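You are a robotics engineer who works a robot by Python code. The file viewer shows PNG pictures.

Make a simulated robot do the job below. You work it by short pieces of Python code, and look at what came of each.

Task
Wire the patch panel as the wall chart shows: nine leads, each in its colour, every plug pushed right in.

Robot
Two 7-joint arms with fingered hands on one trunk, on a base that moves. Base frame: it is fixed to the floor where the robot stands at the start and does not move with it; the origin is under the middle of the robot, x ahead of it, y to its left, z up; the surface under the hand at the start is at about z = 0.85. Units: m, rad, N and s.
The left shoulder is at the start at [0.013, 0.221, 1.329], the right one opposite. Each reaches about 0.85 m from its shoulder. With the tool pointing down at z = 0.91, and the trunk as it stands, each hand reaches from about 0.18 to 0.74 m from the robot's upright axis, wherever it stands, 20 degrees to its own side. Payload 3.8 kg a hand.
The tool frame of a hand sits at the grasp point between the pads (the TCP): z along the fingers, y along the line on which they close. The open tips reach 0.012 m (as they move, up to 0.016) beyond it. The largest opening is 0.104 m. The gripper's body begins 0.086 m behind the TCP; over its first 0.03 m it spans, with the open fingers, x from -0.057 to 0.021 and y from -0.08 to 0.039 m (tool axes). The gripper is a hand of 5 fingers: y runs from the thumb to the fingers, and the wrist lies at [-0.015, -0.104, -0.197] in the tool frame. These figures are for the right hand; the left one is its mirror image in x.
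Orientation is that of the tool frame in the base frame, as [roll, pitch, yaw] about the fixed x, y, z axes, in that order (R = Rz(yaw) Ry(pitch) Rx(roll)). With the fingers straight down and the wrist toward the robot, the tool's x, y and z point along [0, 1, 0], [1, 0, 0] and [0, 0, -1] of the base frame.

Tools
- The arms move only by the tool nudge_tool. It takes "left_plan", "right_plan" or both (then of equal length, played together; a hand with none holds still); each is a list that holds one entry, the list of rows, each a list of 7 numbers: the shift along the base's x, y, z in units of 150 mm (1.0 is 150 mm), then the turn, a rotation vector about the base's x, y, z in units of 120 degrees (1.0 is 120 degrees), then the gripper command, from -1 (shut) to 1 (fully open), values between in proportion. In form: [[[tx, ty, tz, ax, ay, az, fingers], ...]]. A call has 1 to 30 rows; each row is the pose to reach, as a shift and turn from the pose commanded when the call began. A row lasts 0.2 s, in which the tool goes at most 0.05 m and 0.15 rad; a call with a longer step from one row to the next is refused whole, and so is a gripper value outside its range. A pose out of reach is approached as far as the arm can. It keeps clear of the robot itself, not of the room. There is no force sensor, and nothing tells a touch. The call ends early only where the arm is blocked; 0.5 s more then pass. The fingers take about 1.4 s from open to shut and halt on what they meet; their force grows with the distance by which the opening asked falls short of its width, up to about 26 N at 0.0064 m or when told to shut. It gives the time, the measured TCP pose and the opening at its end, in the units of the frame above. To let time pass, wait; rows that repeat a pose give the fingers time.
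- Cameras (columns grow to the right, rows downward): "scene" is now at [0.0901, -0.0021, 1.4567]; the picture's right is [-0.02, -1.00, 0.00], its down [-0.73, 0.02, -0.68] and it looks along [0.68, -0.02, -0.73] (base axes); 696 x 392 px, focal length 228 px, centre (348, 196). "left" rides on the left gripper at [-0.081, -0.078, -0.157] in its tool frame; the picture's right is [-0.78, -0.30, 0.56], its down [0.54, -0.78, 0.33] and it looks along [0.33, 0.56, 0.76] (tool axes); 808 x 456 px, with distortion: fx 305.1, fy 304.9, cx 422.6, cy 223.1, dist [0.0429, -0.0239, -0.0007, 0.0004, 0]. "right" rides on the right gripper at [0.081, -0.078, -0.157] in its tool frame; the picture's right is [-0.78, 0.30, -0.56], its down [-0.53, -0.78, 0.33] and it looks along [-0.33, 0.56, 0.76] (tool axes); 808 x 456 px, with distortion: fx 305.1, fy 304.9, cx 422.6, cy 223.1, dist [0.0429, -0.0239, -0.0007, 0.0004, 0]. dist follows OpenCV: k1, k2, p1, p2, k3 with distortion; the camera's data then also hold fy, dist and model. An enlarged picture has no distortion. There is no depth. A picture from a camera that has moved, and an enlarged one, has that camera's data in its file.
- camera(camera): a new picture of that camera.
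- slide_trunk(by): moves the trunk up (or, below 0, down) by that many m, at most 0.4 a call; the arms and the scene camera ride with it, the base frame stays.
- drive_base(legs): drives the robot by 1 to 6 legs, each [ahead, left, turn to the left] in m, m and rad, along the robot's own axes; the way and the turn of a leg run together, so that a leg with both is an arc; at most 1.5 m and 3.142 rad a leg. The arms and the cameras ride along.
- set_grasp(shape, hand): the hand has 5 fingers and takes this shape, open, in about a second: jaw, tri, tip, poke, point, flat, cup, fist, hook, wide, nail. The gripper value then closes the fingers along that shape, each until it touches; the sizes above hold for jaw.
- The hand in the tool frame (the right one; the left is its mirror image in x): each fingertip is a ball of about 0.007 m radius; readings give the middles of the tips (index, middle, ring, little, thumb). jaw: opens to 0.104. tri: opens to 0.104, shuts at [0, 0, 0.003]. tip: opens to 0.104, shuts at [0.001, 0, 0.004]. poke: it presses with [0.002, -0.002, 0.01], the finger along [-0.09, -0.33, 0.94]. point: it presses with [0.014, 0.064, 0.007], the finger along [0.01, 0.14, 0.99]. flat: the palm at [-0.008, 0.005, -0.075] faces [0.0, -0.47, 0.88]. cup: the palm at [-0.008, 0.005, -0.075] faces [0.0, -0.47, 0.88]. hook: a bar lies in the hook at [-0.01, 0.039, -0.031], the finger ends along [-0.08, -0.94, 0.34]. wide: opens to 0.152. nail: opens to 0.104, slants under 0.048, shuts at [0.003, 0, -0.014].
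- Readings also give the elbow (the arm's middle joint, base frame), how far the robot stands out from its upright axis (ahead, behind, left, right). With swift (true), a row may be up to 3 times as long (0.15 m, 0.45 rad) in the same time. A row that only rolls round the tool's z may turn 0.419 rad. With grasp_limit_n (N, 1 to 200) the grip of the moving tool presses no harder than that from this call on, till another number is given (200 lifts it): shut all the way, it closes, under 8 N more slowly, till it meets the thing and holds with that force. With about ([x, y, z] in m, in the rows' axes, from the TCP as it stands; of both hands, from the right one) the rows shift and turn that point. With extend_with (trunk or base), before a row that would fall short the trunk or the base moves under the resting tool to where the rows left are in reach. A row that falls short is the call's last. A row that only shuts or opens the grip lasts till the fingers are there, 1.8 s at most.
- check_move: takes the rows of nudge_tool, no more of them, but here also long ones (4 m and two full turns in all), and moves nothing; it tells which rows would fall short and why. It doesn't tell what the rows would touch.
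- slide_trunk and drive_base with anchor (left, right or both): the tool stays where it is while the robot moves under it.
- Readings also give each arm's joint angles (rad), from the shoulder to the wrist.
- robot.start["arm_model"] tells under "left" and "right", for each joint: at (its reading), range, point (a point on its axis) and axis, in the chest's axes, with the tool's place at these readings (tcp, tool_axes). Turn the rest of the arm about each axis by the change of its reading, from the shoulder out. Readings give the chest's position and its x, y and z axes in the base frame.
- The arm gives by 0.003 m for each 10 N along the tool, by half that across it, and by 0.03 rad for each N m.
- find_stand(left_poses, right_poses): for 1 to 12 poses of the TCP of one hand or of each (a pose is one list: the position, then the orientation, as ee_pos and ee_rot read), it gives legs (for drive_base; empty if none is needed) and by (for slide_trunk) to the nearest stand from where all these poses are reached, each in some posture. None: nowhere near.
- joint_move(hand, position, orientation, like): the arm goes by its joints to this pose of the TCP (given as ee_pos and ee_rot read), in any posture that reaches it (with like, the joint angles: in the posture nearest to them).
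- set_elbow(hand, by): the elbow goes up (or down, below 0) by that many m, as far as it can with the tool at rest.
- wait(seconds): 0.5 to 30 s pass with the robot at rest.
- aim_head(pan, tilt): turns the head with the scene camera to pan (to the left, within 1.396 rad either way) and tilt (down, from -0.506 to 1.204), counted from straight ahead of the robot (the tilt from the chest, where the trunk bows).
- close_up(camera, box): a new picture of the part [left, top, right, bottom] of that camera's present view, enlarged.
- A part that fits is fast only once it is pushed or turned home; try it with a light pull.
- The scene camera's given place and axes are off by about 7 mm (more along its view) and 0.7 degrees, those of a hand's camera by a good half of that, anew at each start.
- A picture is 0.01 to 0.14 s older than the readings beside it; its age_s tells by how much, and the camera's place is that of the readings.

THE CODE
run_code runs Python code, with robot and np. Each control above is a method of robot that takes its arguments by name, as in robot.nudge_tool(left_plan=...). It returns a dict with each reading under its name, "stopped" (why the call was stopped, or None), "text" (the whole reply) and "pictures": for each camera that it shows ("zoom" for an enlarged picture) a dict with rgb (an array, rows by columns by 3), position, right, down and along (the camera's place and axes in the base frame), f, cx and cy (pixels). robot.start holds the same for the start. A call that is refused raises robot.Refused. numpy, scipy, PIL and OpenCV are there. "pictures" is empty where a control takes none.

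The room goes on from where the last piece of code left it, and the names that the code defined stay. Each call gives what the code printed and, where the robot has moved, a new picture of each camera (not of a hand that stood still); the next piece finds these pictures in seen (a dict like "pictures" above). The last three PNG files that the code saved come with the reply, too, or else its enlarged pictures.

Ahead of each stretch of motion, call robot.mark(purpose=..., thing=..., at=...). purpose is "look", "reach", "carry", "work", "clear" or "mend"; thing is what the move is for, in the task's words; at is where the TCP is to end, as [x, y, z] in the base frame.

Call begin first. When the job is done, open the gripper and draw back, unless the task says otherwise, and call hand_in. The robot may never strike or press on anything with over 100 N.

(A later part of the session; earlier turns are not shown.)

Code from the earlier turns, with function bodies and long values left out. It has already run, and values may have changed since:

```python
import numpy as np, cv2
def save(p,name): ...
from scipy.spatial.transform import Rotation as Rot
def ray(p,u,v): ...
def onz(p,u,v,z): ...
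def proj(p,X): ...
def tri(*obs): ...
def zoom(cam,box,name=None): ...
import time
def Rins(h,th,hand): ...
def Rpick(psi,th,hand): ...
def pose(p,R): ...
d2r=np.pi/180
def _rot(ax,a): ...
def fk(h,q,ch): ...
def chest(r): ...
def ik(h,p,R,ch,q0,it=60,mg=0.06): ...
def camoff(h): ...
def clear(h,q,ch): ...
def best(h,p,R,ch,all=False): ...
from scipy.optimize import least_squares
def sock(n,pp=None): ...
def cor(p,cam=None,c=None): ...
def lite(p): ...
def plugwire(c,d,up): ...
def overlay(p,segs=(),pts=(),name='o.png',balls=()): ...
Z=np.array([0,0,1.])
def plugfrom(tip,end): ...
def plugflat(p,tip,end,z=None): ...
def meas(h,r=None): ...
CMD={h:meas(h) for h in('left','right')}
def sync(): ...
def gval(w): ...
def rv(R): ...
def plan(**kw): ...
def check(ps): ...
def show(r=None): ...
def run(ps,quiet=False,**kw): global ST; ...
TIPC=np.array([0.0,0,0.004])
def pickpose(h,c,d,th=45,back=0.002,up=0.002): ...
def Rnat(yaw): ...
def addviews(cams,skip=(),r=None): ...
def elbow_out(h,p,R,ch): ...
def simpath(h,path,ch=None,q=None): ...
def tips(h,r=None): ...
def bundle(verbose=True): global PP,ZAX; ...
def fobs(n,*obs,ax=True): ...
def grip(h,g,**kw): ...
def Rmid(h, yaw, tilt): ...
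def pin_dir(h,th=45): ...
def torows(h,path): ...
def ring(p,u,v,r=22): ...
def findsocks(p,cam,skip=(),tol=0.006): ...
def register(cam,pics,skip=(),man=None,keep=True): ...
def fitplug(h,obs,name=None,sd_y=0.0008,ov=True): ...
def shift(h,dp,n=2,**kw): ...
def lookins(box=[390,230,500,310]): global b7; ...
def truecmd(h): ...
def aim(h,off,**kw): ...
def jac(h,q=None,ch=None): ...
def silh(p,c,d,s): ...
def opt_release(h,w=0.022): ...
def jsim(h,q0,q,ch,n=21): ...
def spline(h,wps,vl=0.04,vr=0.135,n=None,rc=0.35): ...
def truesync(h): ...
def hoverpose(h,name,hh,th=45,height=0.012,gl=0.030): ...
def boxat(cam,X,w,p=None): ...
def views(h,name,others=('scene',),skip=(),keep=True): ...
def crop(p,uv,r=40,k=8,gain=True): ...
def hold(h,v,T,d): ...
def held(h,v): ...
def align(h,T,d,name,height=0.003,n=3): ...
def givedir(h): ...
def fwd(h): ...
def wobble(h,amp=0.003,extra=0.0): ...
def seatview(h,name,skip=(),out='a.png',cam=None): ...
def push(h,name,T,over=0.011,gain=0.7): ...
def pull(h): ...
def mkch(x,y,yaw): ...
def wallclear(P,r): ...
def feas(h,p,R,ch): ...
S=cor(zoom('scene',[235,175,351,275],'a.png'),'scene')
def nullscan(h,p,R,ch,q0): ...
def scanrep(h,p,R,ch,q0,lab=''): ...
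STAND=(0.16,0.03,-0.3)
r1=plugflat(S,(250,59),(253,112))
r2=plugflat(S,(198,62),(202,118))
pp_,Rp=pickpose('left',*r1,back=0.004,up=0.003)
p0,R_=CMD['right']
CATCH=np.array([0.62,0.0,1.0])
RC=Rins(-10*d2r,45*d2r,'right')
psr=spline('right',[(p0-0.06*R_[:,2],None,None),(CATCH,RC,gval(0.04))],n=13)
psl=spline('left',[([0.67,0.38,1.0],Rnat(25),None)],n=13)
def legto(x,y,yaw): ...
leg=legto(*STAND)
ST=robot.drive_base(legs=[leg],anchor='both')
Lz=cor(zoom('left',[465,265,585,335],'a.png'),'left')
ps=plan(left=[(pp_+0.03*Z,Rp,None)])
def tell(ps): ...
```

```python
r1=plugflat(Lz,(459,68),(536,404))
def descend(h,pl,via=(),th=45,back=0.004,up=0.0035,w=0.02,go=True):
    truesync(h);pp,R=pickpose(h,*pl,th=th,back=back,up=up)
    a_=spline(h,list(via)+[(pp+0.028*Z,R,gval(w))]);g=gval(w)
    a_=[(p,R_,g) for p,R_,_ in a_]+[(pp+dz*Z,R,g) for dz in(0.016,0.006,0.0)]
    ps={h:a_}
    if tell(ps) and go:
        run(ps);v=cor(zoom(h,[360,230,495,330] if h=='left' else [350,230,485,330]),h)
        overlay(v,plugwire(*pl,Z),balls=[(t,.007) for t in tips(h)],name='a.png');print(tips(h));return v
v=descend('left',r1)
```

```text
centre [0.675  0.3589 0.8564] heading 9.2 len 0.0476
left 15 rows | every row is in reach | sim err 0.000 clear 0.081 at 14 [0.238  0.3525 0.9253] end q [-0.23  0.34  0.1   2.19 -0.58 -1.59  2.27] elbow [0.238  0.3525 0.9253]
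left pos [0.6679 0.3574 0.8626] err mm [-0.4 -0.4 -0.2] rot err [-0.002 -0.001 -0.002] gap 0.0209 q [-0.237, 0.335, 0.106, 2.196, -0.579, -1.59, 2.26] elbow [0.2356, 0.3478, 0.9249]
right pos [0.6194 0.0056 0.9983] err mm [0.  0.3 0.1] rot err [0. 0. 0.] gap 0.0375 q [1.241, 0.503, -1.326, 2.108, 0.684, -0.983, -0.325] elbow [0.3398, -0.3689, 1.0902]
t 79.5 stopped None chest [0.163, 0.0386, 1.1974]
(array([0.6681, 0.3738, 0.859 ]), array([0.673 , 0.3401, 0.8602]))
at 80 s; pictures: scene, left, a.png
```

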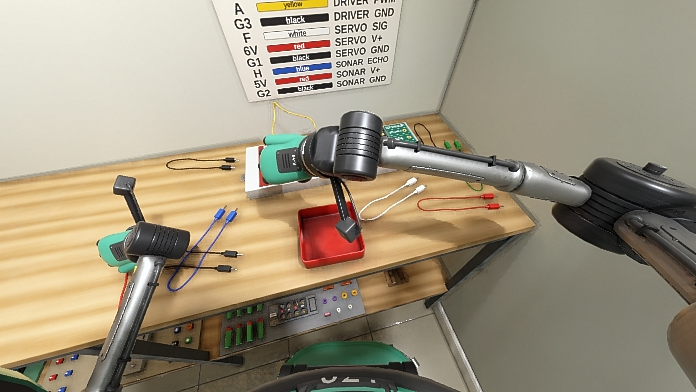

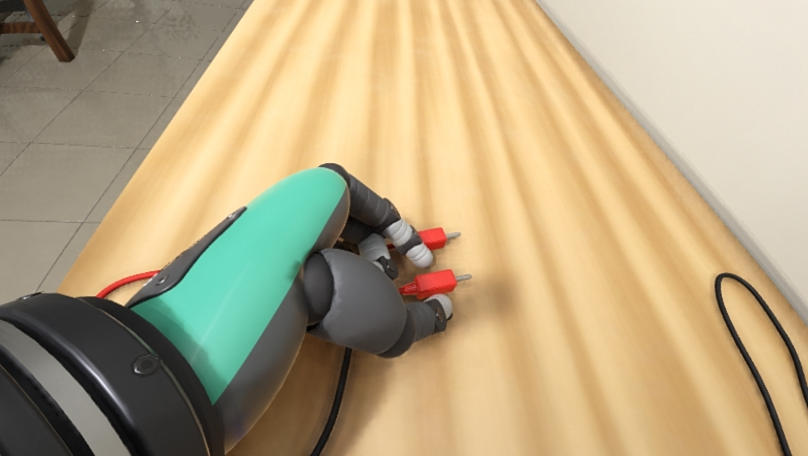

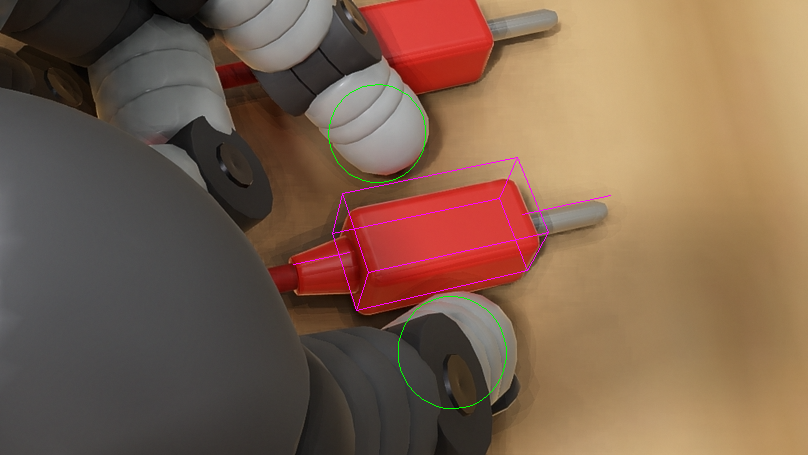

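```python
grip('left',-1,quiet=True);print(ST['left_fingertips'])
robot.mark(purpose='carry',thing='red lead to CONTROLLER 5V and SONAR V+',at=[0.68,0.15,1.34])
p0=CMD['left'][0]
ps=plan(left=[(p0+0.06*Z,None,None),([0.66,0.37,1.12],Rmid('left',45,20),None),([0.66,0.35,1.30],Rmid('left',10,25),None),([0.68,0.15,1.35],Rmid('left',-15,30),None)],vl=0.035)
if tell(ps): run(ps)
```

```text
[[-0.0005, 0.0109, 0.004], [0.0092, -0.0026, -0.0528], [0.0248, -0.007, -0.0608], [0.0357, -0.008, -0.0665], [-0.0006, -0.0083, 0.0022]]
left 23 rows | every row is in reach | sim err 0.140 clear 0.028 at 9 [0.4073 0.2652 0.9384] end q [ 1.58 -0.34  0.53  2.1  -0.85 -1.95 -0.86] elbow [0.5101 0.0761 1.1946]
left pos [0.6789 0.1482 1.35  ] err mm [-1.1 -1.8  0. ] rot err [-0.002  0.001  0.002] gap 0.0063 q [0.024, 1.967, 0.871, 2.098, 1.461, -1.196, 0.92] elbow [0.3691, 0.4811, 1.3256]
right pos [0.6194 0.0056 0.9982] err mm [0.  0.3 0. ] rot err [0. 0. 0.] gap 0.0375 q [1.241, 0.503, -1.326, 2.108, 0.684, -0.983, -0.325] elbow [0.3398, -0.3689, 1.0902]
t 86.8 stopped None chest [0.1629, 0.0386, 1.1975]
at 87 s; pictures: scene, left
```

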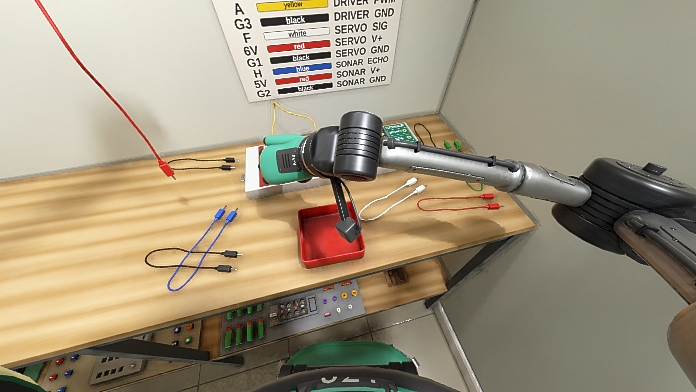

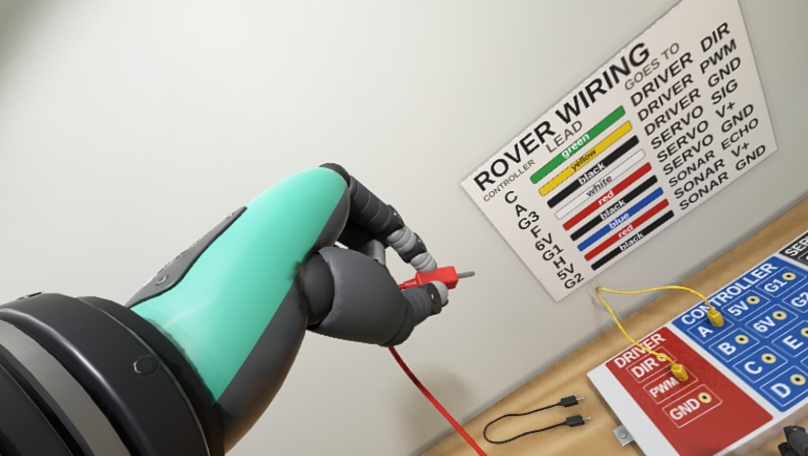

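```python
fr=robot.camera(camera='right')['pictures']['right'];save(fr,'c.png')
S=cor(zoom('scene',[110,135,226,200],'a.png'),'scene')
time.sleep(0.3)
S2=cor(zoom('scene',[110,135,226,200],'b.png'),'scene')
```

```text
at 90 s; pictures: c.png, a.png, b.png
```

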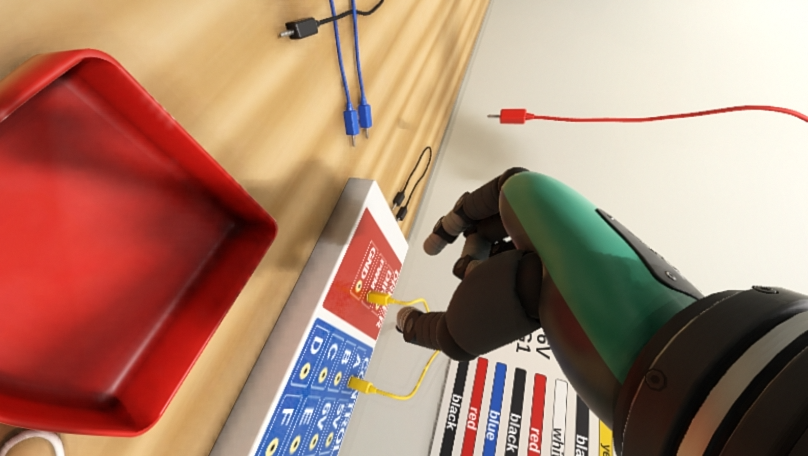

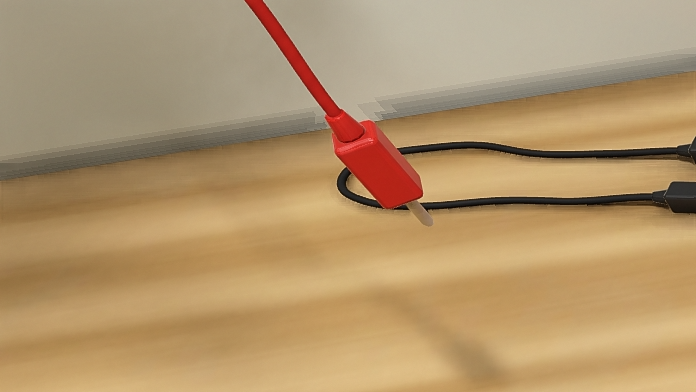

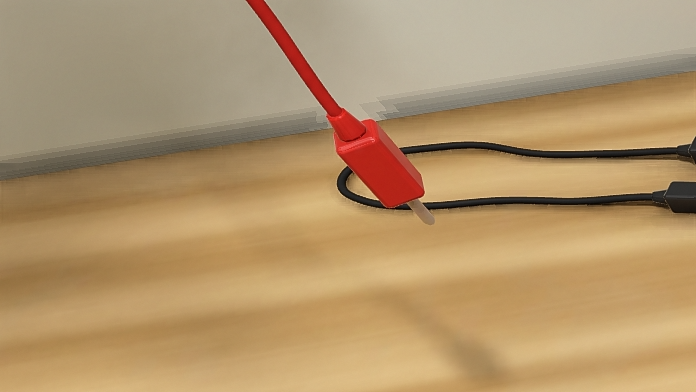

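```python
Rz=cor(zoom('right',[445,78,580,154],'a.png'),'right');S=cor(zoom('scene',[110,135,226,200],'b.png'),'scene')
```

```text
at 90 s; pictures: a.png, b.png
```

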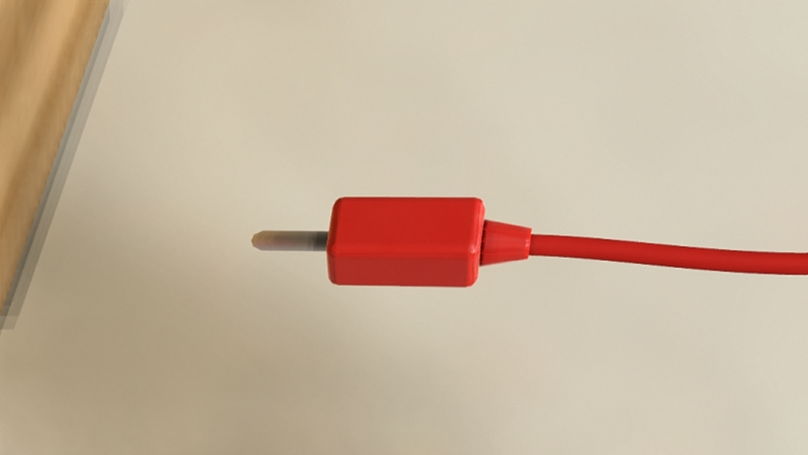

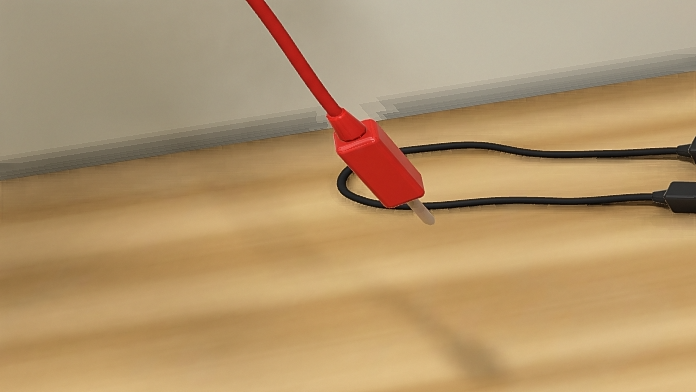

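```python
def hang(tipobs,endobs):
    T=tri(*tipobs);E=tri(*endobs);c,d=plugfrom(T[0],E[0]);print(T,E,'len %.4f'%np.linalg.norm(T[0]-E[0]),'centre',c,'dir',d);return c,d
def catchpose(h,c,d,hh,back=0.004,th=45):
    R=Rins(hh*d2r,th*d2r,h);ax=np.cross(-Z,d);R=Rot.from_rotvec(ax/np.linalg.norm(ax)*np.arccos(-d[2])).as_matrix()@R
    return c-back*d-R@TIPC,R
c,d=hang([(Rz,251,240),(S,433,224)],[(Rz,530,244),(S,334,113)])
vd=c-Rz['position'];az=np.degrees(np.arctan2(vd[1],vd[0]));print(az,az-29)
pc,Rc=catchpose('right',c,d,az-29-3)
overlay(Rz,plugwire(c,d,Rc[:,1]),name='b.png')
robot.mark(purpose='reach',thing='red lead, hanging plug',at=list(map(float,pc)))
truesync('right');hv=Rc[:,2]-(Rc[:,2]@d)*d;hv/=np.linalg.norm(hv)
ps=plan(right=[(pc-0.06*hv,Rc,gval(0.035))])
ps['right']+=[(pc-f*hv,Rc,gval(0.035)) for f in(0.04,0.02,0.007,0)]
if tell(ps):
    run(ps);v=cor(zoom('right',[350,230,485,330]),'right');overlay(v,plugwire(c,d,Rc[:,1]),balls=[(t,.007) for t in tips('right')],name='a.png')
```

```text
(array([0.6815, 0.2097, 0.9989]), [0.0001, 0.0001]) (array([0.6813, 0.2113, 1.0468]), [0.0, 0.0]) len 0.0480 centre [0.6814 0.2106 1.0259] dir [ 0.0031 -0.034  -0.9994]
45.91005099417149 16.910050994171492
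right 10 rows | every row is in reach | sim err 0.000 clear 0.079 at 0 [ 0.3497 -0.3576  1.0916] end q [ 1.43 -0.13 -1.36  1.38  1.16 -0.82 -0.9 ] elbow [ 0.4227 -0.2024  1.1334]
left pos [0.6782 0.1485 1.3511] err mm [-1.8 -1.5  1.1] rot err [-0.002 -0.001  0.002] gap 0.0065 q [0.028, 1.967, 0.873, 2.094, 1.463, -1.197, 0.916] elbow [0.3665, 0.4799, 1.324]
right pos [0.6779 0.21   1.0337] err mm [-0.7 -0.2  1. ] rot err [-0.005  0.001  0.002] gap 0.0343 q [1.578, -0.112, -1.494, 1.379, 1.295, -0.712, -0.838] elbow [0.4299, -0.2114, 1.1678]
t 92.6 stopped None chest [0.1635, 0.0378, 1.197]
at 93 s; pictures: scene, right, b.png, a.png
```

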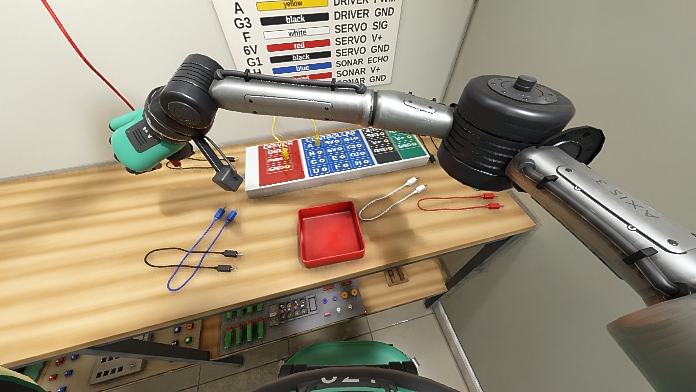

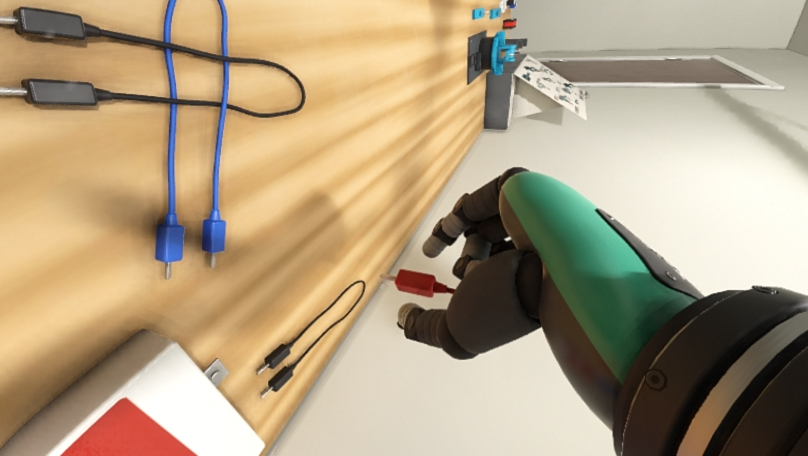

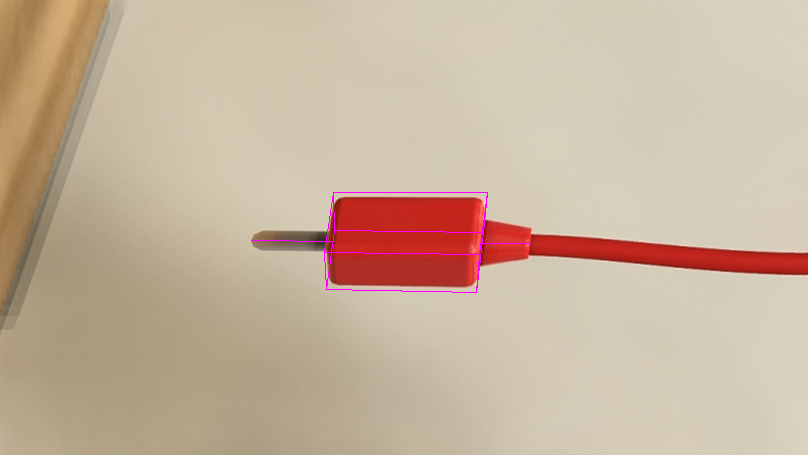

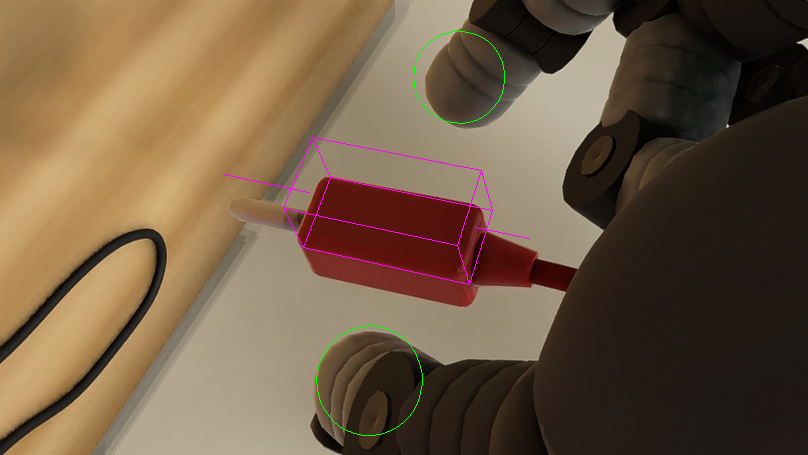

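```python
def fitfree(obs,c0,d0,sd=0.01):
    e1=np.cross(d0,[1,0,0.]);e1/=np.linalg.norm(e1);e2=np.cross(d0,e1)
    def un(x):
        dd=d0+x[3]*e1+x[4]*e2;return c0+x[:3],dd/np.linalg.norm(dd)
    def res(x):
        c_,d_=un(x);o=[]
        for p,s,uv in obs: o+=list((proj(p,c_+(0.027-s)*d_)-uv)*((c_-p['position'])@p['along'])/p['f']/0.0002)
        return np.r_[o,x[:3]/sd,x[3:]/0.02]
    s=least_squares(res,np.zeros(5),x_scale=[.001]*3+[.02]*2);return un(s.x)
def ingrip(h,c,d):
    t=tips(h);m=(t[0]+t[1])/2;R=meas(h)[1];y=R[:,1];hv=np.cross(y,d);hv*=np.sign(hv@R[:,2]);w=c-m
    print('plug centre from pinch: ahead %.1f, to index %.1f, below %.1f mm'%(w@hv*1e3,w@y*1e3,w@d*1e3));return w@hv,w@y,w@d,hv
c2,d2=fitfree([(v,0,(230,208)),(v,.048,(533,270))],c,d);print(c2-c,d2);ingrip('right',c2,d2)
fl=robot.camera(camera='left')['pictures']['left'];print(proj(cor(fl,'left'),c2));save(fl,'b.png')
```

```text
[ 0.0058 -0.0009  0.0005] [ 0.0097 -0.0408 -0.9991]
plug centre from pinch: ahead 6.6, to index -1.4, below 4.3 mm
[576.7875 499.2914]
at 93 s; pictures: b.png
```

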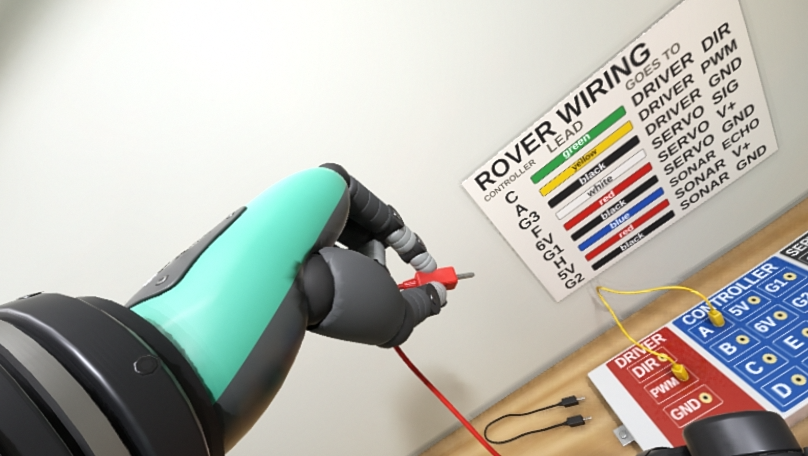

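```python
a_,l_,b_,hv=ingrip('right',c2,d2)
R_=CMD['right'][1];Rn=Rot.from_rotvec(-3*d2r*np.cross(hv,Z)*-1).as_matrix()@R_
print(Rn[:,2],R_[:,2])
run(plan(right=[(CMD['right'][0]+0.0055*hv-0.001*R_[:,1],Rn,gval(0.02))],n=3))
v=cor(zoom('right',[350,230,485,330]),'right');overlay(v,plugwire(c2,d2,Rc[:,1]),balls=[(t,.007) for t in tips('right')],name='a.png')
```

```text
plug centre from pinch: ahead 6.6, to index -1.4, below 4.3 mm
[ 0.7237  0.1547 -0.6725] [ 0.6886  0.1459 -0.7103]
left pos [0.6783 0.1485 1.351 ] err mm [-1.7 -1.5  1. ] rot err [0.001 0.002 0.005] gap 0.0065 q [0.028, 1.967, 0.873, 2.094, 1.463, -1.197, 0.916] elbow [0.3665, 0.4799, 1.324]
right pos [0.6842 0.2108 1.0334] err mm [-0.   0.3  0.7] rot err [-0.004  0.001  0.002] gap 0.0188 q [1.567, -0.105, -1.508, 1.391, 1.23, -0.668, -0.819] elbow [0.4282, -0.2099, 1.1686]
t 94.0 stopped None chest [0.1636, 0.0377, 1.197]
at 94 s; pictures: scene, right, a.png
```

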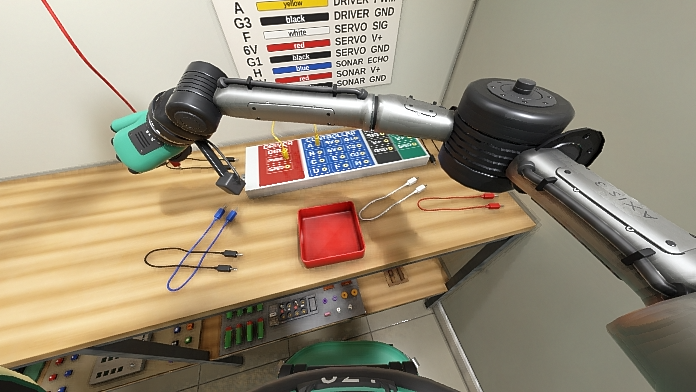

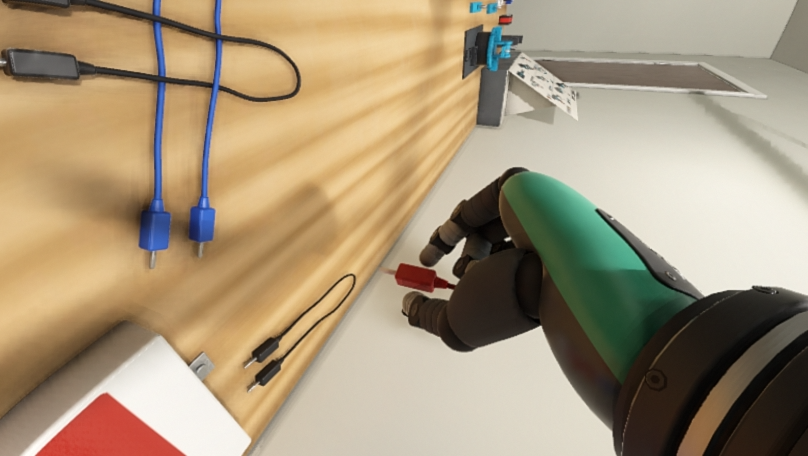

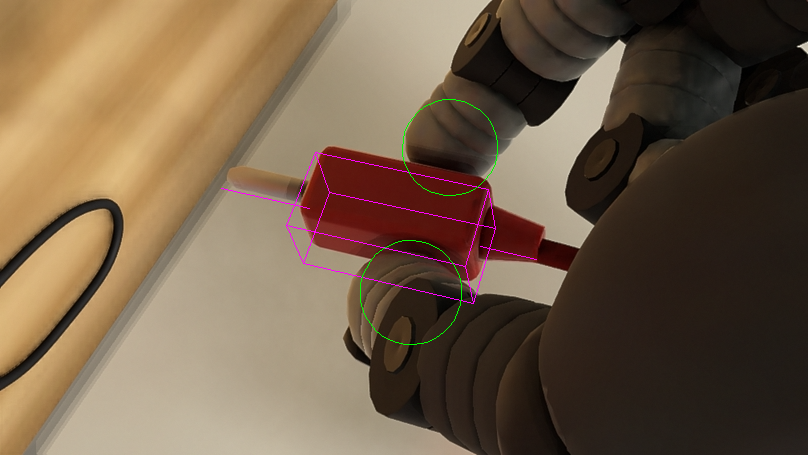

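```python
grip('right',-1);print(ST['right_fingertips'])
v=cor(zoom('right',[350,230,485,330],'a.png'),'right')
```

```text
left pos [0.6784 0.1485 1.3509] err mm [-1.6 -1.5  0.9] rot err [0.001 0.002 0.005] gap 0.0065 q [0.028, 1.967, 0.873, 2.094, 1.463, -1.197, 0.916] elbow [0.3665, 0.4799, 1.324]
right pos [0.6841 0.211  1.0334] err mm [-0.1  0.5  0.7] rot err [-0.004  0.001  0.002] gap 0.0018 q [1.567, -0.105, -1.508, 1.391, 1.23, -0.668, -0.819] elbow [0.4282, -0.2099, 1.1686]
t 95.8 stopped None chest [0.1636, 0.0377, 1.197]
[[0.002, 0.0088, 0.0045], [-0.0094, -0.0037, -0.0532], [-0.0253, -0.0073, -0.0597], [-0.0365, -0.0073, -0.0667], [-0.0021, -0.0114, 0.0025]]
at 96 s; pictures: scene, right, a.png
```

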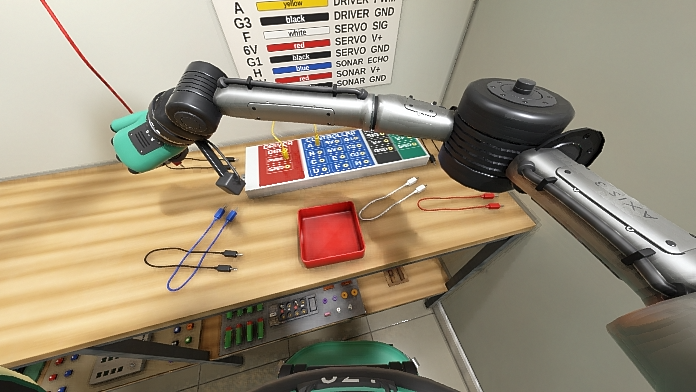

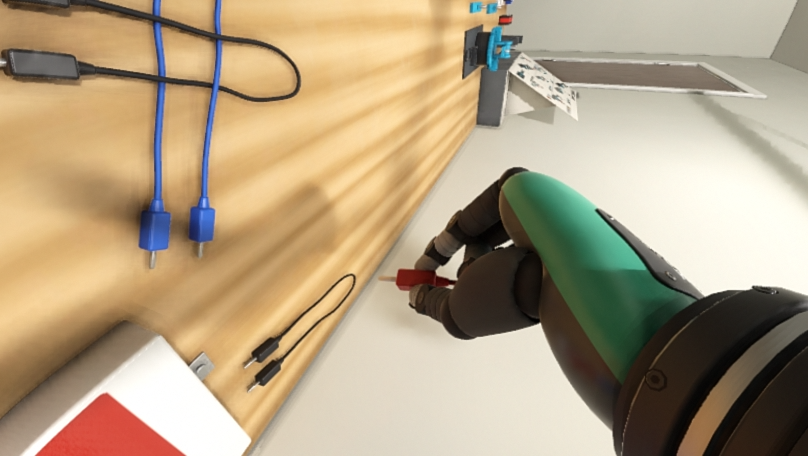

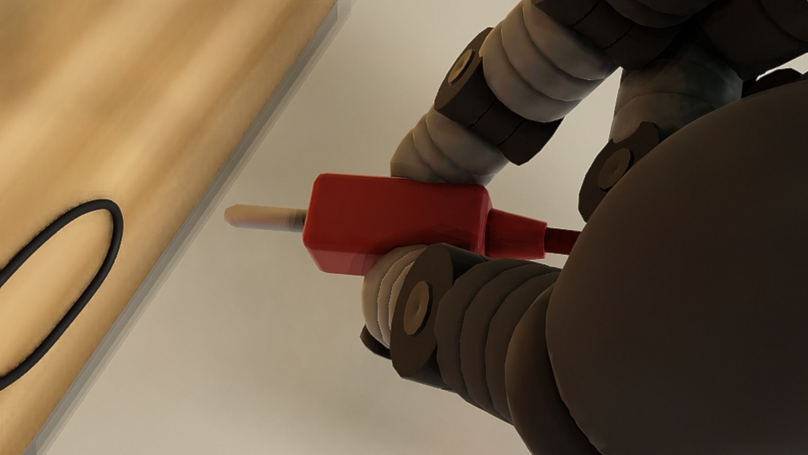

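```python
truesync('left');truesync('right')
hov,Ri=hoverpose('right','NV',-20,th=47,gl=0.031)
wl=np.array([0.72,-0.11,1.07]);Rl=Rins(10*d2r,40*d2r,'left')
def mk():
    return plan(right=[([0.68,-0.1,1.02],Rins(-15*d2r,47*d2r,'right'),None),(hov+[-0.02,0.02,0.04],Ri,None),(hov,Ri,None)],
        left=[([0.68,0.03,1.24],Rmid('left',-45,35),None),(wl,Rl,None)],vl=0.035)
ps=mk();ch=chest(ST)
print([round(float(np.linalg.norm(a_[0]-b_[0])),2) for a_,b_ in zip(ps['left'],ps['right'])])
for q in nullscan('right',*meas('right'),ch,ST['right_joint angles'])[::3]:
    o=simpath('right',ps['right'],q=q);print(fk('right',q,ch)[2][3],round(clear('right',q,ch),3),'->',o[-1][3],round(min(x[2] for x in o),3),round(max(x[1] for x in o),3))
tell(ps)
```

```text
[0.31, 0.3, 0.28, 0.27, 0.25, 0.24, 0.23, 0.22, 0.21, 0.21, 0.22, 0.22, 0.23, 0.24, 0.25, 0.26, 0.27, 0.28, 0.28]
[ 0.3785 -0.1361  1.0344] 0.081 -> [ 0.2867 -0.3499  1.0023] 0.056 0.0
[ 0.4    -0.1701  1.0646] 0.108 -> [ 0.2762 -0.3914  1.0378] 0.027 0.0
[ 0.4163 -0.1951  1.1045] 0.127 -> [ 0.2739 -0.4186  1.0799] -0.003 0.0
[ 0.4262 -0.2092  1.1509] 0.136 -> [ 0.2774 -0.4317  1.1184] -0.016 0.0
[ 0.4291 -0.2116  1.1998] 0.135 -> [ 0.2832 -0.4358  1.1491] -0.017 0.0
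[ 0.4249 -0.2026  1.247 ] 0.124 -> [ 0.2874 -0.4357  1.1658] -0.013 0.0
[ 0.4154 -0.1853  1.2859] 0.106 -> [ 0.3157 -0.4138  1.2378] 0.017 0.0
[ 0.4067 -0.17    1.3079] 0.091 -> [ 0.3005 -0.4287  1.205 ] 0.001 0.015
[ 0.4015 -0.161   1.318 ] 0.083 -> [ 0.3005 -0.4287  1.205 ] 0.001 0.015
[ 0.3982 -0.1553  1.3236] 0.078 -> [ 0.3005 -0.4287  1.205 ] 0.001 0.015
right 19 rows | every row is in reach | sim err 0.000 clear -0.018 at 15 [ 0.2613 -0.4488  1.1586] end q [ 1.35  0.83 -1.43  1.31  1.87 -0.5  -1.64] elbow [ 0.2792 -0.4339  1.1296]
left 19 rows | every row is in reach | sim err 0.015 clear 0.068 at 0 [0.3717 0.48   1.3209] end q [-1.09  2.51  1.26  1.91  0.99 -0.85  0.26] elbow [0.5367 0.3126 1.2794]
at 97 s; pictures: scene
```

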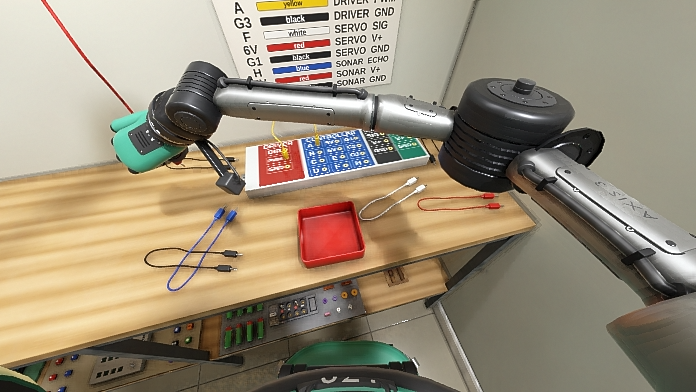

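```python
h5=hoverpose('left','V5',5)
ext=ps['left']+[(ps['left'][-1][0]+(h5[0]-ps['left'][-1][0])*f,h5[1],-1) for f in(.25,.5,.75,1)]
for q in nullscan('left',*meas('left'),ch,ST['left_joint angles'])[::3]:
    o=simpath('left',ext,q=q);print(q.round(2),fk('left',q,ch)[2][3],round(clear('left',q,ch),3),'->',o[-1][0].round(2),o[-1][3],round(min(x[2] for x in o),3),round(max(x[1] for x in o),3))
```

```text
[ 0.5   2.47  0.21  2.09  1.86 -0.69  0.86] [0.2554 0.4258 1.4184] 0.064 -> [-1.09  2.51  0.87  1.78  0.5  -0.38  0.57] [0.5386 0.3166 1.2689] 0.068 0.095
[ 0.42  2.28  0.36  2.09  1.7  -0.87  0.92] [0.2933 0.4546 1.3892] 0.064 -> [-1.09  2.51  0.87  1.78  0.5  -0.38  0.57] [0.5386 0.3166 1.2689] 0.068 0.095
[ 0.29  2.11  0.55  2.09  1.57 -1.03  0.93] [0.3308 0.4711 1.3591] 0.064 -> [-1.09  2.51  0.87  1.78  0.5  -0.38  0.57] [0.5386 0.3166 1.2689] 0.068 0.095
[ 0.1   2.    0.79  2.09  1.49 -1.16  0.93] [0.361  0.4771 1.3342] 0.064 -> [-1.09  2.51  0.87  1.78  0.5  -0.38  0.57] [0.5386 0.3166 1.2689] 0.068 0.095
[-0.12  1.93  1.04  2.09  1.42 -1.26  0.91] [0.3836 0.4775 1.3151] 0.064 -> [-1.09  2.51  0.87  1.78  0.5  -0.38  0.57] [0.5386 0.3166 1.2689] 0.068 0.095
[-0.35  1.9   1.3   2.09  1.37 -1.34  0.9 ] [0.4016 0.4753 1.2997] 0.064 -> [-1.09  2.51  0.87  1.78  0.5  -0.38  0.57] [0.5386 0.3166 1.2689] 0.068 0.095
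[-0.59  1.89  1.56  2.09  1.33 -1.4   0.88] [0.4173 0.4716 1.2861] 0.064 -> [-1.09  2.51  0.87  1.78  0.5  -0.38  0.57] [0.5386 0.3166 1.2689] 0.068 0.095
[-0.83  1.9   1.82  2.09  1.28 -1.47  0.87] [0.4325 0.4661 1.2727] 0.064 -> [-1.09  2.51  0.87  1.78  0.5  -0.38  0.57] [0.5386 0.3166 1.2689] 0.068 0.095
[-1.06  1.93  2.07  2.09  1.23 -1.54  0.84] [0.4488 0.4581 1.2581] 0.064 -> [-1.09  2.51  0.87  1.78  0.5  -0.38  0.57] [0.5386 0.3166 1.2689] 0.068 0.095
at 97 s; pictures: none, as the robot has not moved
```

```python
print(check({'left':ext+[(h5[0]-0.04*Z,h5[1],-1)]})[0][:400])
q0=np.array(ST['left_joint angles'])
for p,R in(([0.68,0.1,1.25],Rmid('left',-35,30)),([0.66,0.15,1.3],Rmid('left',-35,30)),([0.68,0.05,1.22],Rins(30*d2r,40*d2r,'left'))):
    for q in nullscan('left',np.array(p),R,ch,[1.2,0.7,-0.9,1.9,0.8,-1.4,0.3])[::6]:
        P,C,c_=jsim('left',q0,q,ch);print(p,q.round(2),fk('left',q,ch)[2][3],'max dist',np.linalg.norm(P-meas('right')[0],axis=1).max().round(3),'minz',P[:,2].min().round(3),round(c_,3))
```

```text
left hand would fall short: row 20, 21, 22, 23, 24 (row 20: the arm would meet the other arm; short by 0.038 m and 0.105 rad; another posture of the arm reaches the last pose; with extend_with the robot looks for a place from which the rows are in reach)
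left fingertips at the last pose, as now bent (base frame): [[0.815, -0.148, 0.887], [0.778, -0.14, 0.938], [0.784, -0.137, 0.954], [0.789, -0.13
[0.68, 0.1, 1.25] [ 2.86  1.39 -2.2   2.26  1.39 -0.9   0.71] [0.3911 0.4956 1.2565] max dist 0.325 minz 1.25 0.063
[0.68, 0.1, 1.25] [ 2.36  1.42 -1.68  2.26  1.35 -0.97  0.69] [0.4039 0.4931 1.2368] max dist 0.325 minz 1.25 0.063
[0.68, 0.1, 1.25] [ 1.87  1.41 -1.16  2.26  1.32 -1.04  0.68] [0.415  0.4892 1.2193] max dist 0.325 minz 1.25 0.063
[0.68, 0.1, 1.25] [ 1.39  1.34 -0.65  2.26  1.27 -1.14  0.64] [0.4319 0.4798 1.1927] max dist 0.325 minz 1.25 0.063
[0.68, 0.1, 1.25] [ 1.04  1.06 -0.21  2.26  1.14 -1.4   0.54] [0.4706 0.4382 1.1295] max dist 0.325 minz 1.249 0.063
[0.68, 0.1, 1.25] [ 0.97  0.6   0.01  2.26  0.88 -1.75  0.32] [0.509  0.3356 1.0609] max dist 0.325 minz 1.235 0.063
[0.66, 0.15, 1.3] [ 2.84  1.5  -1.97  2.2   1.59 -1.08  0.51] [0.3784 0.506  1.2321] max dist 0.325 minz 1.3 0.063
[0.66, 0.15, 1.3] [ 2.34  1.51 -1.46  2.2   1.57 -1.11  0.51] [0.3846 0.5042 1.2256] max dist 0.325 minz 1.3 0.063
[0.66, 0.15, 1.3] [ 1.84  1.49 -0.94  2.2   1.55 -1.15  0.51] [0.3916 0.5018 1.2183] max dist 0.325 minz 1.3 0.063
[0.66, 0.15, 1.3] [ 1.35  1.43 -0.43  2.2   1.5  -1.22  0.5 ] [0.407  0.4949 1.2023] max dist 0.325 minz 1.3 0.063
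[0.66, 0.15, 1.3] [ 1.09  1.1  -0.04  2.2   1.31 -1.52  0.45] [0.4654 0.4476 1.145 ] max dist 0.325 minz 1.297 0.063
[0.66, 0.15, 1.3] [ 1.12  0.63  0.12  2.2   1.01 -1.91  0.28] [0.523  0.3419 1.0972] max dist 0.325 minz 1.281 0.063
[0.68, 0.05, 1.22] [ 2.89  0.77 -2.3   2.12  1.52 -1.    0.29] [0.4109 0.3901 1.3983] max dist 0.325 minz 1.214 0.063
[0.68, 0.05, 1.22] [ 2.48  0.92 -1.84  2.12  1.35 -1.28  0.25] [0.4653 0.4025 1.3325] max dist 0.325 minz 1.219 0.063
[0.68, 0.05, 1.22] [ 2.03  0.93 -1.36  2.12  1.19 -1.51  0.18] [0.5038 0.392  1.2699] max dist 0.325 minz 1.218 0.063
[0.68, 0.05, 1.22] [ 1.61  0.8  -0.9   2.12  1.   -1.75  0.06] [0.5337 0.3581 1.2001] max dist 0.325 minz 1.205 0.063
at 97 s; pictures: scene
```

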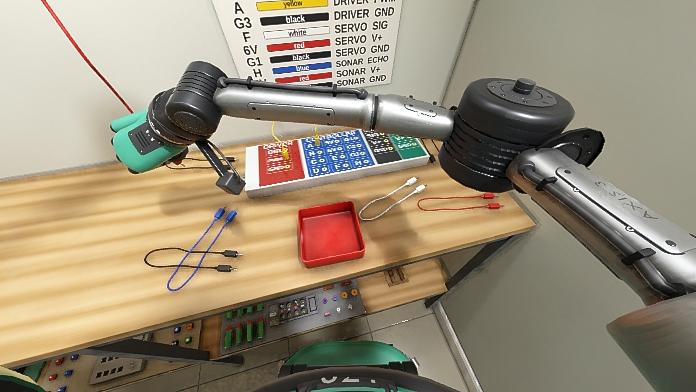

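```python
robot.mark(purpose='carry',thing='red lead to CONTROLLER 5V and SONAR V+',at=list(map(float,hov)))
ST=robot.joint_move(hand='left',position=[0.68,0.1,1.25],orientation=pose([0,0,0],Rmid('left',-35,30))[3:],like=[1.3,1.28,-0.55,2.26,1.25,-1.2,0.62]);sync();show()
ST=robot.set_elbow(hand='right',by=-0.125);sync();show()
truesync('left');truesync('right')
def mk():
    return plan(right=[([0.68,-0.1,1.02],Rins(-15*d2r,47*d2r,'right'),None),(hov+[-0.02,0.02,0.04],Ri,None),(hov,Ri,None)],
        left=[([0.68,0.02,1.21],Rmid('left',-55,38),None),(wl,Rl,None)],vl=0.035)
ps=mk();tell(ps)
```

```text
Traceback (most recent call last):
  File "code79", line 3, in <module>
    ST=robot.joint_move(hand='left',position=[0.68,0.1,1.25],orientation=pose([0,0,0],Rmid('left',-35,30))[3:],like=[1.3,1.28,-0.55,2.26,1.25,-1.2,0.62]);sync();show()
Refused: it found no way there; nothing moved
at 97 s; pictures: scene
```

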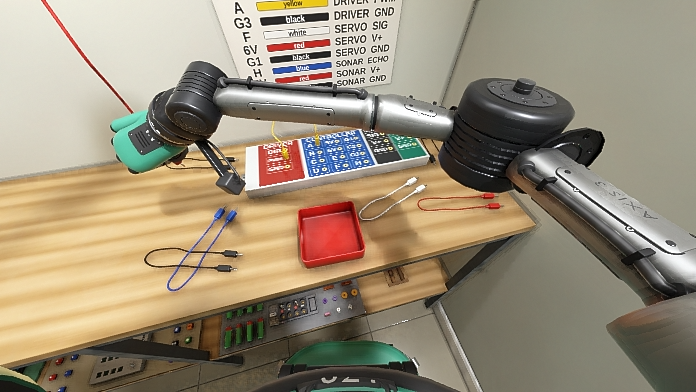

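```python
ST=robot.set_elbow(hand='right',by=-0.125);sync();show()
p,R=np.array([0.69,0.14,1.32]),Rmid('left',-25,30)
q,e=ik('left',p,R,chest(ST),[1.4,1.4,-0.5,2.1,1.5,-1.2,0.6]);P,C,c_=jsim('left',np.array(ST['left_joint angles']),q,chest(ST));print(q,e,np.linalg.norm(P-meas('right')[0],axis=1).max())
try:
    ST=robot.joint_move(hand='left',position=p.tolist(),orientation=pose([0,0,0],R)[3:],like=q.tolist());sync();show()
except robot.Refused as ex: print(ex)
truesync('left');truesync('right')
def mk():
    return plan(right=[([0.68,-0.1,1.02],Rins(-15*d2r,47*d2r,'right'),None),(hov+[-0.02,0.02,0.04],Ri,None),(hov,Ri,None)],
        left=[([0.69,0.04,1.25],Rmid('left',-50,36),None),(wl,Rl,None)],vl=0.035)
ps=mk();tell(ps);print([round(float(np.linalg.norm(a_[0]-b_[0])),2) for a_,b_ in zip(ps['left'],ps['right'])])
```

```text
left pos [0.6784 0.1485 1.3509] err mm [0. 0. 0.] rot err [0. 0. 0.] gap 0.0065 q [0.026, 1.967, 0.871, 2.096, 1.461, -1.197, 0.918] elbow [0.3665, 0.4799, 1.324]
right pos [0.6837 0.2111 1.0336] err mm [0. 0. 0.] rot err [0. 0. 0.] gap 0.0032 q [1.025, -0.29, -0.977, 1.391, 0.773, -1.096, -1.169] elbow [0.3858, -0.1495, 1.0437]
t 98.2 stopped None chest [0.1644, 0.037, 1.1973]
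[ 1.5353  1.1958 -0.5614  2.1215  1.2246 -1.4617  0.6503] 0.0 0.32349866674856204
left pos [0.6903 0.1408 1.3198] err mm [0. 0. 0.] rot err [0. 0. 0.] gap 0.0065 q [0.344, 2.072, 0.377, 2.119, 1.644, -0.82, 0.747] elbow [0.3291, 0.4799, 1.347]
right pos [0.6831 0.2102 1.034 ] err mm [0. 0. 0.] rot err [0. 0. 0.] gap 0.0001 q [1.025, -0.288, -0.979, 1.391, 0.773, -1.093, -1.168] elbow [0.387, -0.15, 1.0463]
t 99.8 stopped None chest [0.1636, 0.0379, 1.1968]
right 19 rows | every row is in reach | sim err 0.000 clear 0.056 at 16 [ 0.2697 -0.3757  1.014 ] end q [ 0.81  0.51 -0.43  1.31  1.2  -0.97 -1.66] elbow [ 0.2817 -0.3669  1.0143]
left 19 rows | every row is in reach | sim err 0.015 clear 0.089 at 0 [0.333  0.4812 1.3431] end q [-1.09  2.51  1.26  1.91  0.99 -0.85  0.26] elbow [0.5365 0.3128 1.2796]
[0.29, 0.28, 0.26, 0.25, 0.24, 0.23, 0.22, 0.21, 0.21, 0.21, 0.21, 0.22, 0.22, 0.23, 0.24, 0.26, 0.27, 0.28, 0.28]
at 101 s; pictures: scene, left
```

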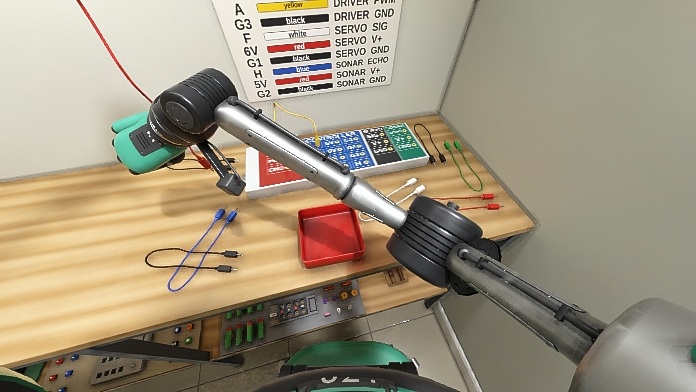

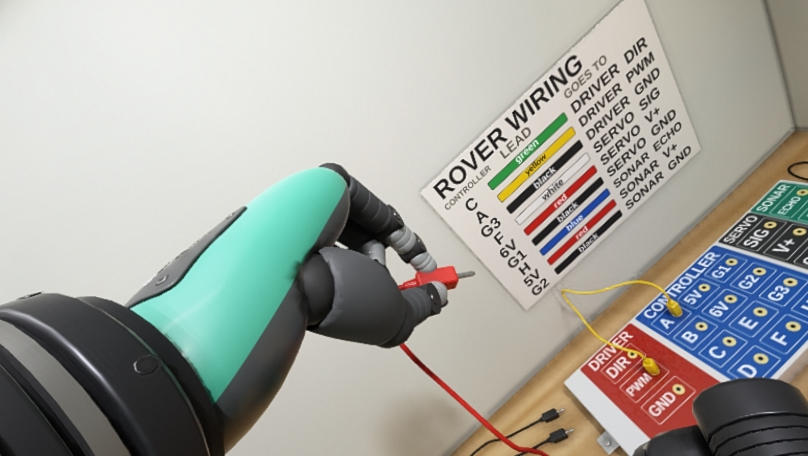

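```python
ps=plan(right=[([0.68,-0.07,1.07],Rins(-12*d2r,47*d2r,'right'),None)],left=[([0.69,0.14,1.25],Rmid('left',-40,33),None)],vl=0.035)
if tell(ps): run(ps)
zoom('right',[350,230,485,330],'a.png')
ch=chest(ST);q0=np.array(ST['left_joint angles'])
for p,R in(([0.72,0.06,1.17],Rins(30*d2r,38*d2r,'left')),([0.72,0.1,1.2],Rins(30*d2r,38*d2r,'left'))):
    for q in nullscan('left',np.array(p),R,ch,[1.2,0.7,-0.9,1.9,0.8,-1.4,0.3])[::5]:
        P,C,c_=jsim('left',q0,q,ch);print(p,q.round(2),fk('left',q,ch)[2][3],'max dist',np.linalg.norm(P-meas('right')[0],axis=1).max().round(3),'minz',P[:,2].min().round(3),round(c_,3))
```

```text
right 10 rows | every row is in reach | sim err 0.000 clear 0.085 at 9 [ 0.3293 -0.3041  1.0065] end q [ 0.88  0.26 -0.66  1.97  0.74 -1.33 -0.92] elbow [ 0.3293 -0.3041  1.0065]
left 10 rows | every row is in reach | sim err 0.000 clear 0.086 at 0 [0.3308 0.483  1.3411] end q [ 0.54  1.52  0.14  2.22  1.5  -0.9   0.38] elbow [0.3816 0.5076 1.1953]
left pos [0.6895 0.1405 1.2509] err mm [-0.5  0.5  0.9] rot err [-0.001  0.003 -0.003] gap 0.0059 q [0.504, 1.497, 0.175, 2.217, 1.494, -0.913, 0.377] elbow [0.383, 0.5075, 1.1936]
right pos [ 0.6811 -0.0692  1.0709] err mm [1.1 0.8 0.9] rot err [-0.002 -0.007 -0.001] gap 0.0001 q [1.084, 0.468, -0.901, 1.97, 0.876, -1.133, -0.737] elbow [0.3335, -0.3581, 1.0639]
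t 105.6 stopped None chest [0.1627, 0.0367, 1.2002]
[0.72, 0.06, 1.17] [ 1.02  0.38 -0.34  2.08  0.45 -1.94 -0.42] [0.5211 0.2619 1.0552] max dist 0.277 minz 1.158 0.1
[0.72, 0.06, 1.17] [ 1.2   0.68 -0.59  2.08  0.74 -1.77 -0.17] [0.5287 0.3338 1.1116] max dist 0.276 minz 1.161 0.132
[0.72, 0.06, 1.17] [ 1.48  0.89 -0.93  2.08  0.94 -1.57  0.01] [0.5205 0.3801 1.1773] max dist 0.276 minz 1.166 0.13
[0.72, 0.06, 1.17] [ 1.83  0.99 -1.33  2.08  1.08 -1.39  0.12] [0.5046 0.4021 1.2353] max dist 0.276 minz 1.168 0.128
[0.72, 0.06, 1.17] [ 2.21  1.   -1.74  2.08  1.19 -1.23  0.2 ] [0.4844 0.4093 1.2878] max dist 0.276 minz 1.168 0.128
[0.72, 0.06, 1.17] [ 2.57  0.91 -2.15  2.08  1.3  -1.03  0.27] [0.4568 0.4037 1.3435] max dist 0.276 minz 1.164 0.125
[0.72, 0.1, 1.2] [ 2.88  0.93 -2.42  2.09  1.49 -0.93  0.14] [0.4126 0.4232 1.3689] max dist 0.276 minz 1.185 0.123
[0.72, 0.1, 1.2] [ 2.54  1.07 -2.02  2.09  1.36 -1.14  0.1 ] [0.4458 0.4354 1.3152] max dist 0.276 minz 1.194 0.125
[0.72, 0.1, 1.2] [ 2.16  1.11 -1.6   2.09  1.26 -1.29  0.06] [0.4693 0.434  1.2713] max dist 0.276 minz 1.196 0.126
[0.72, 0.1, 1.2] [ 1.78  1.08 -1.17  2.09  1.16 -1.44 -0.  ] [0.4895 0.4234 1.2279] max dist 0.276 minz 1.195 0.127
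[0.72, 0.1, 1.2] [ 1.44  0.95 -0.77  2.09  1.02 -1.62 -0.09] [0.5096 0.3979 1.1758] max dist 0.276 minz 1.192 0.129
[0.72, 0.1, 1.2] [ 1.19  0.7  -0.44  2.09  0.8  -1.83 -0.26] [0.5255 0.3446 1.1146] max dist 0.278 minz 1.188 0.132
at 106 s; pictures: scene, right, left, a.png
```

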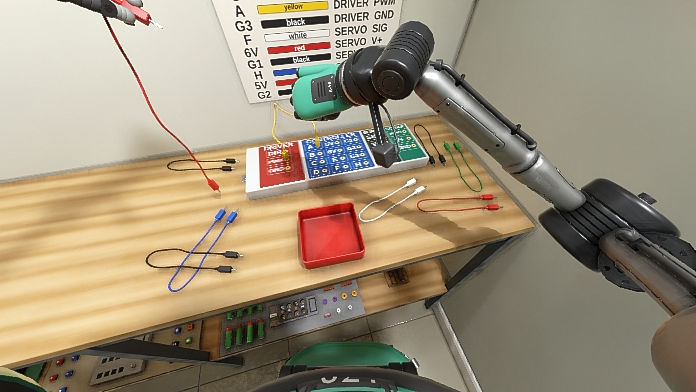

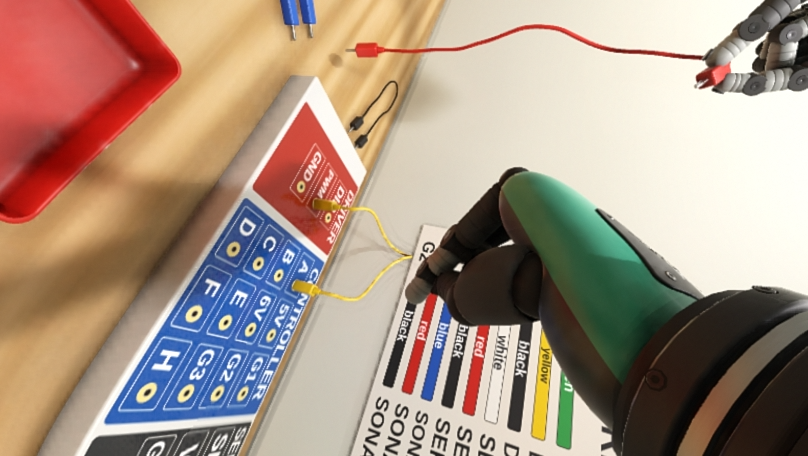

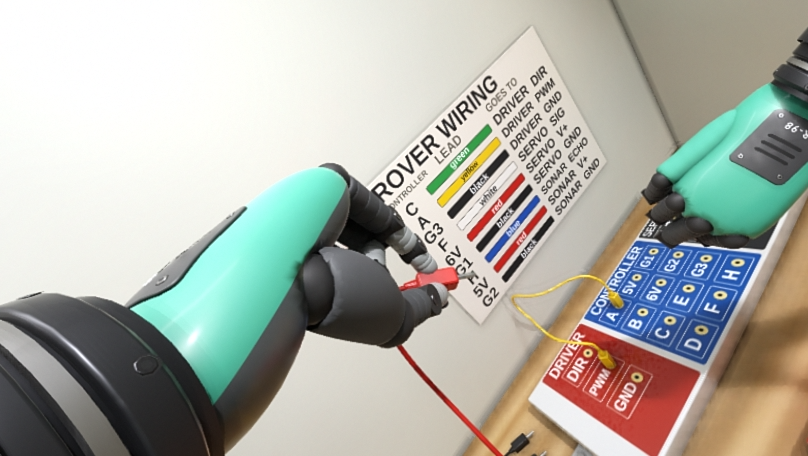

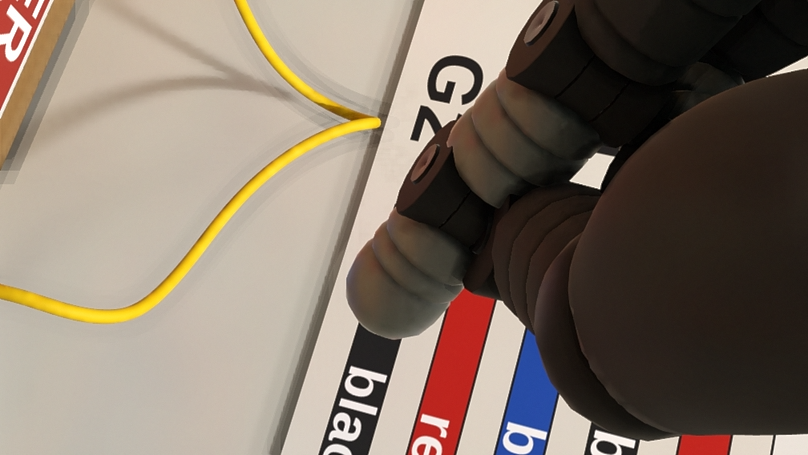

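```python
Rz=cor(zoom('right',[305,12,440,88],'a.png'),'right');S=cor(zoom('scene',[155,153,271,218],'b.png'),'scene');print(ST['right_fingertips'])
```

```text
[[0.005, -0.0133, -0.0022], [-0.009, -0.0012, -0.0568], [-0.025, -0.0044, -0.0655], [-0.0373, -0.0049, -0.0713], [-0.0063, 0.0076, -0.0022]]
at 107 s; pictures: a.png, b.png
```

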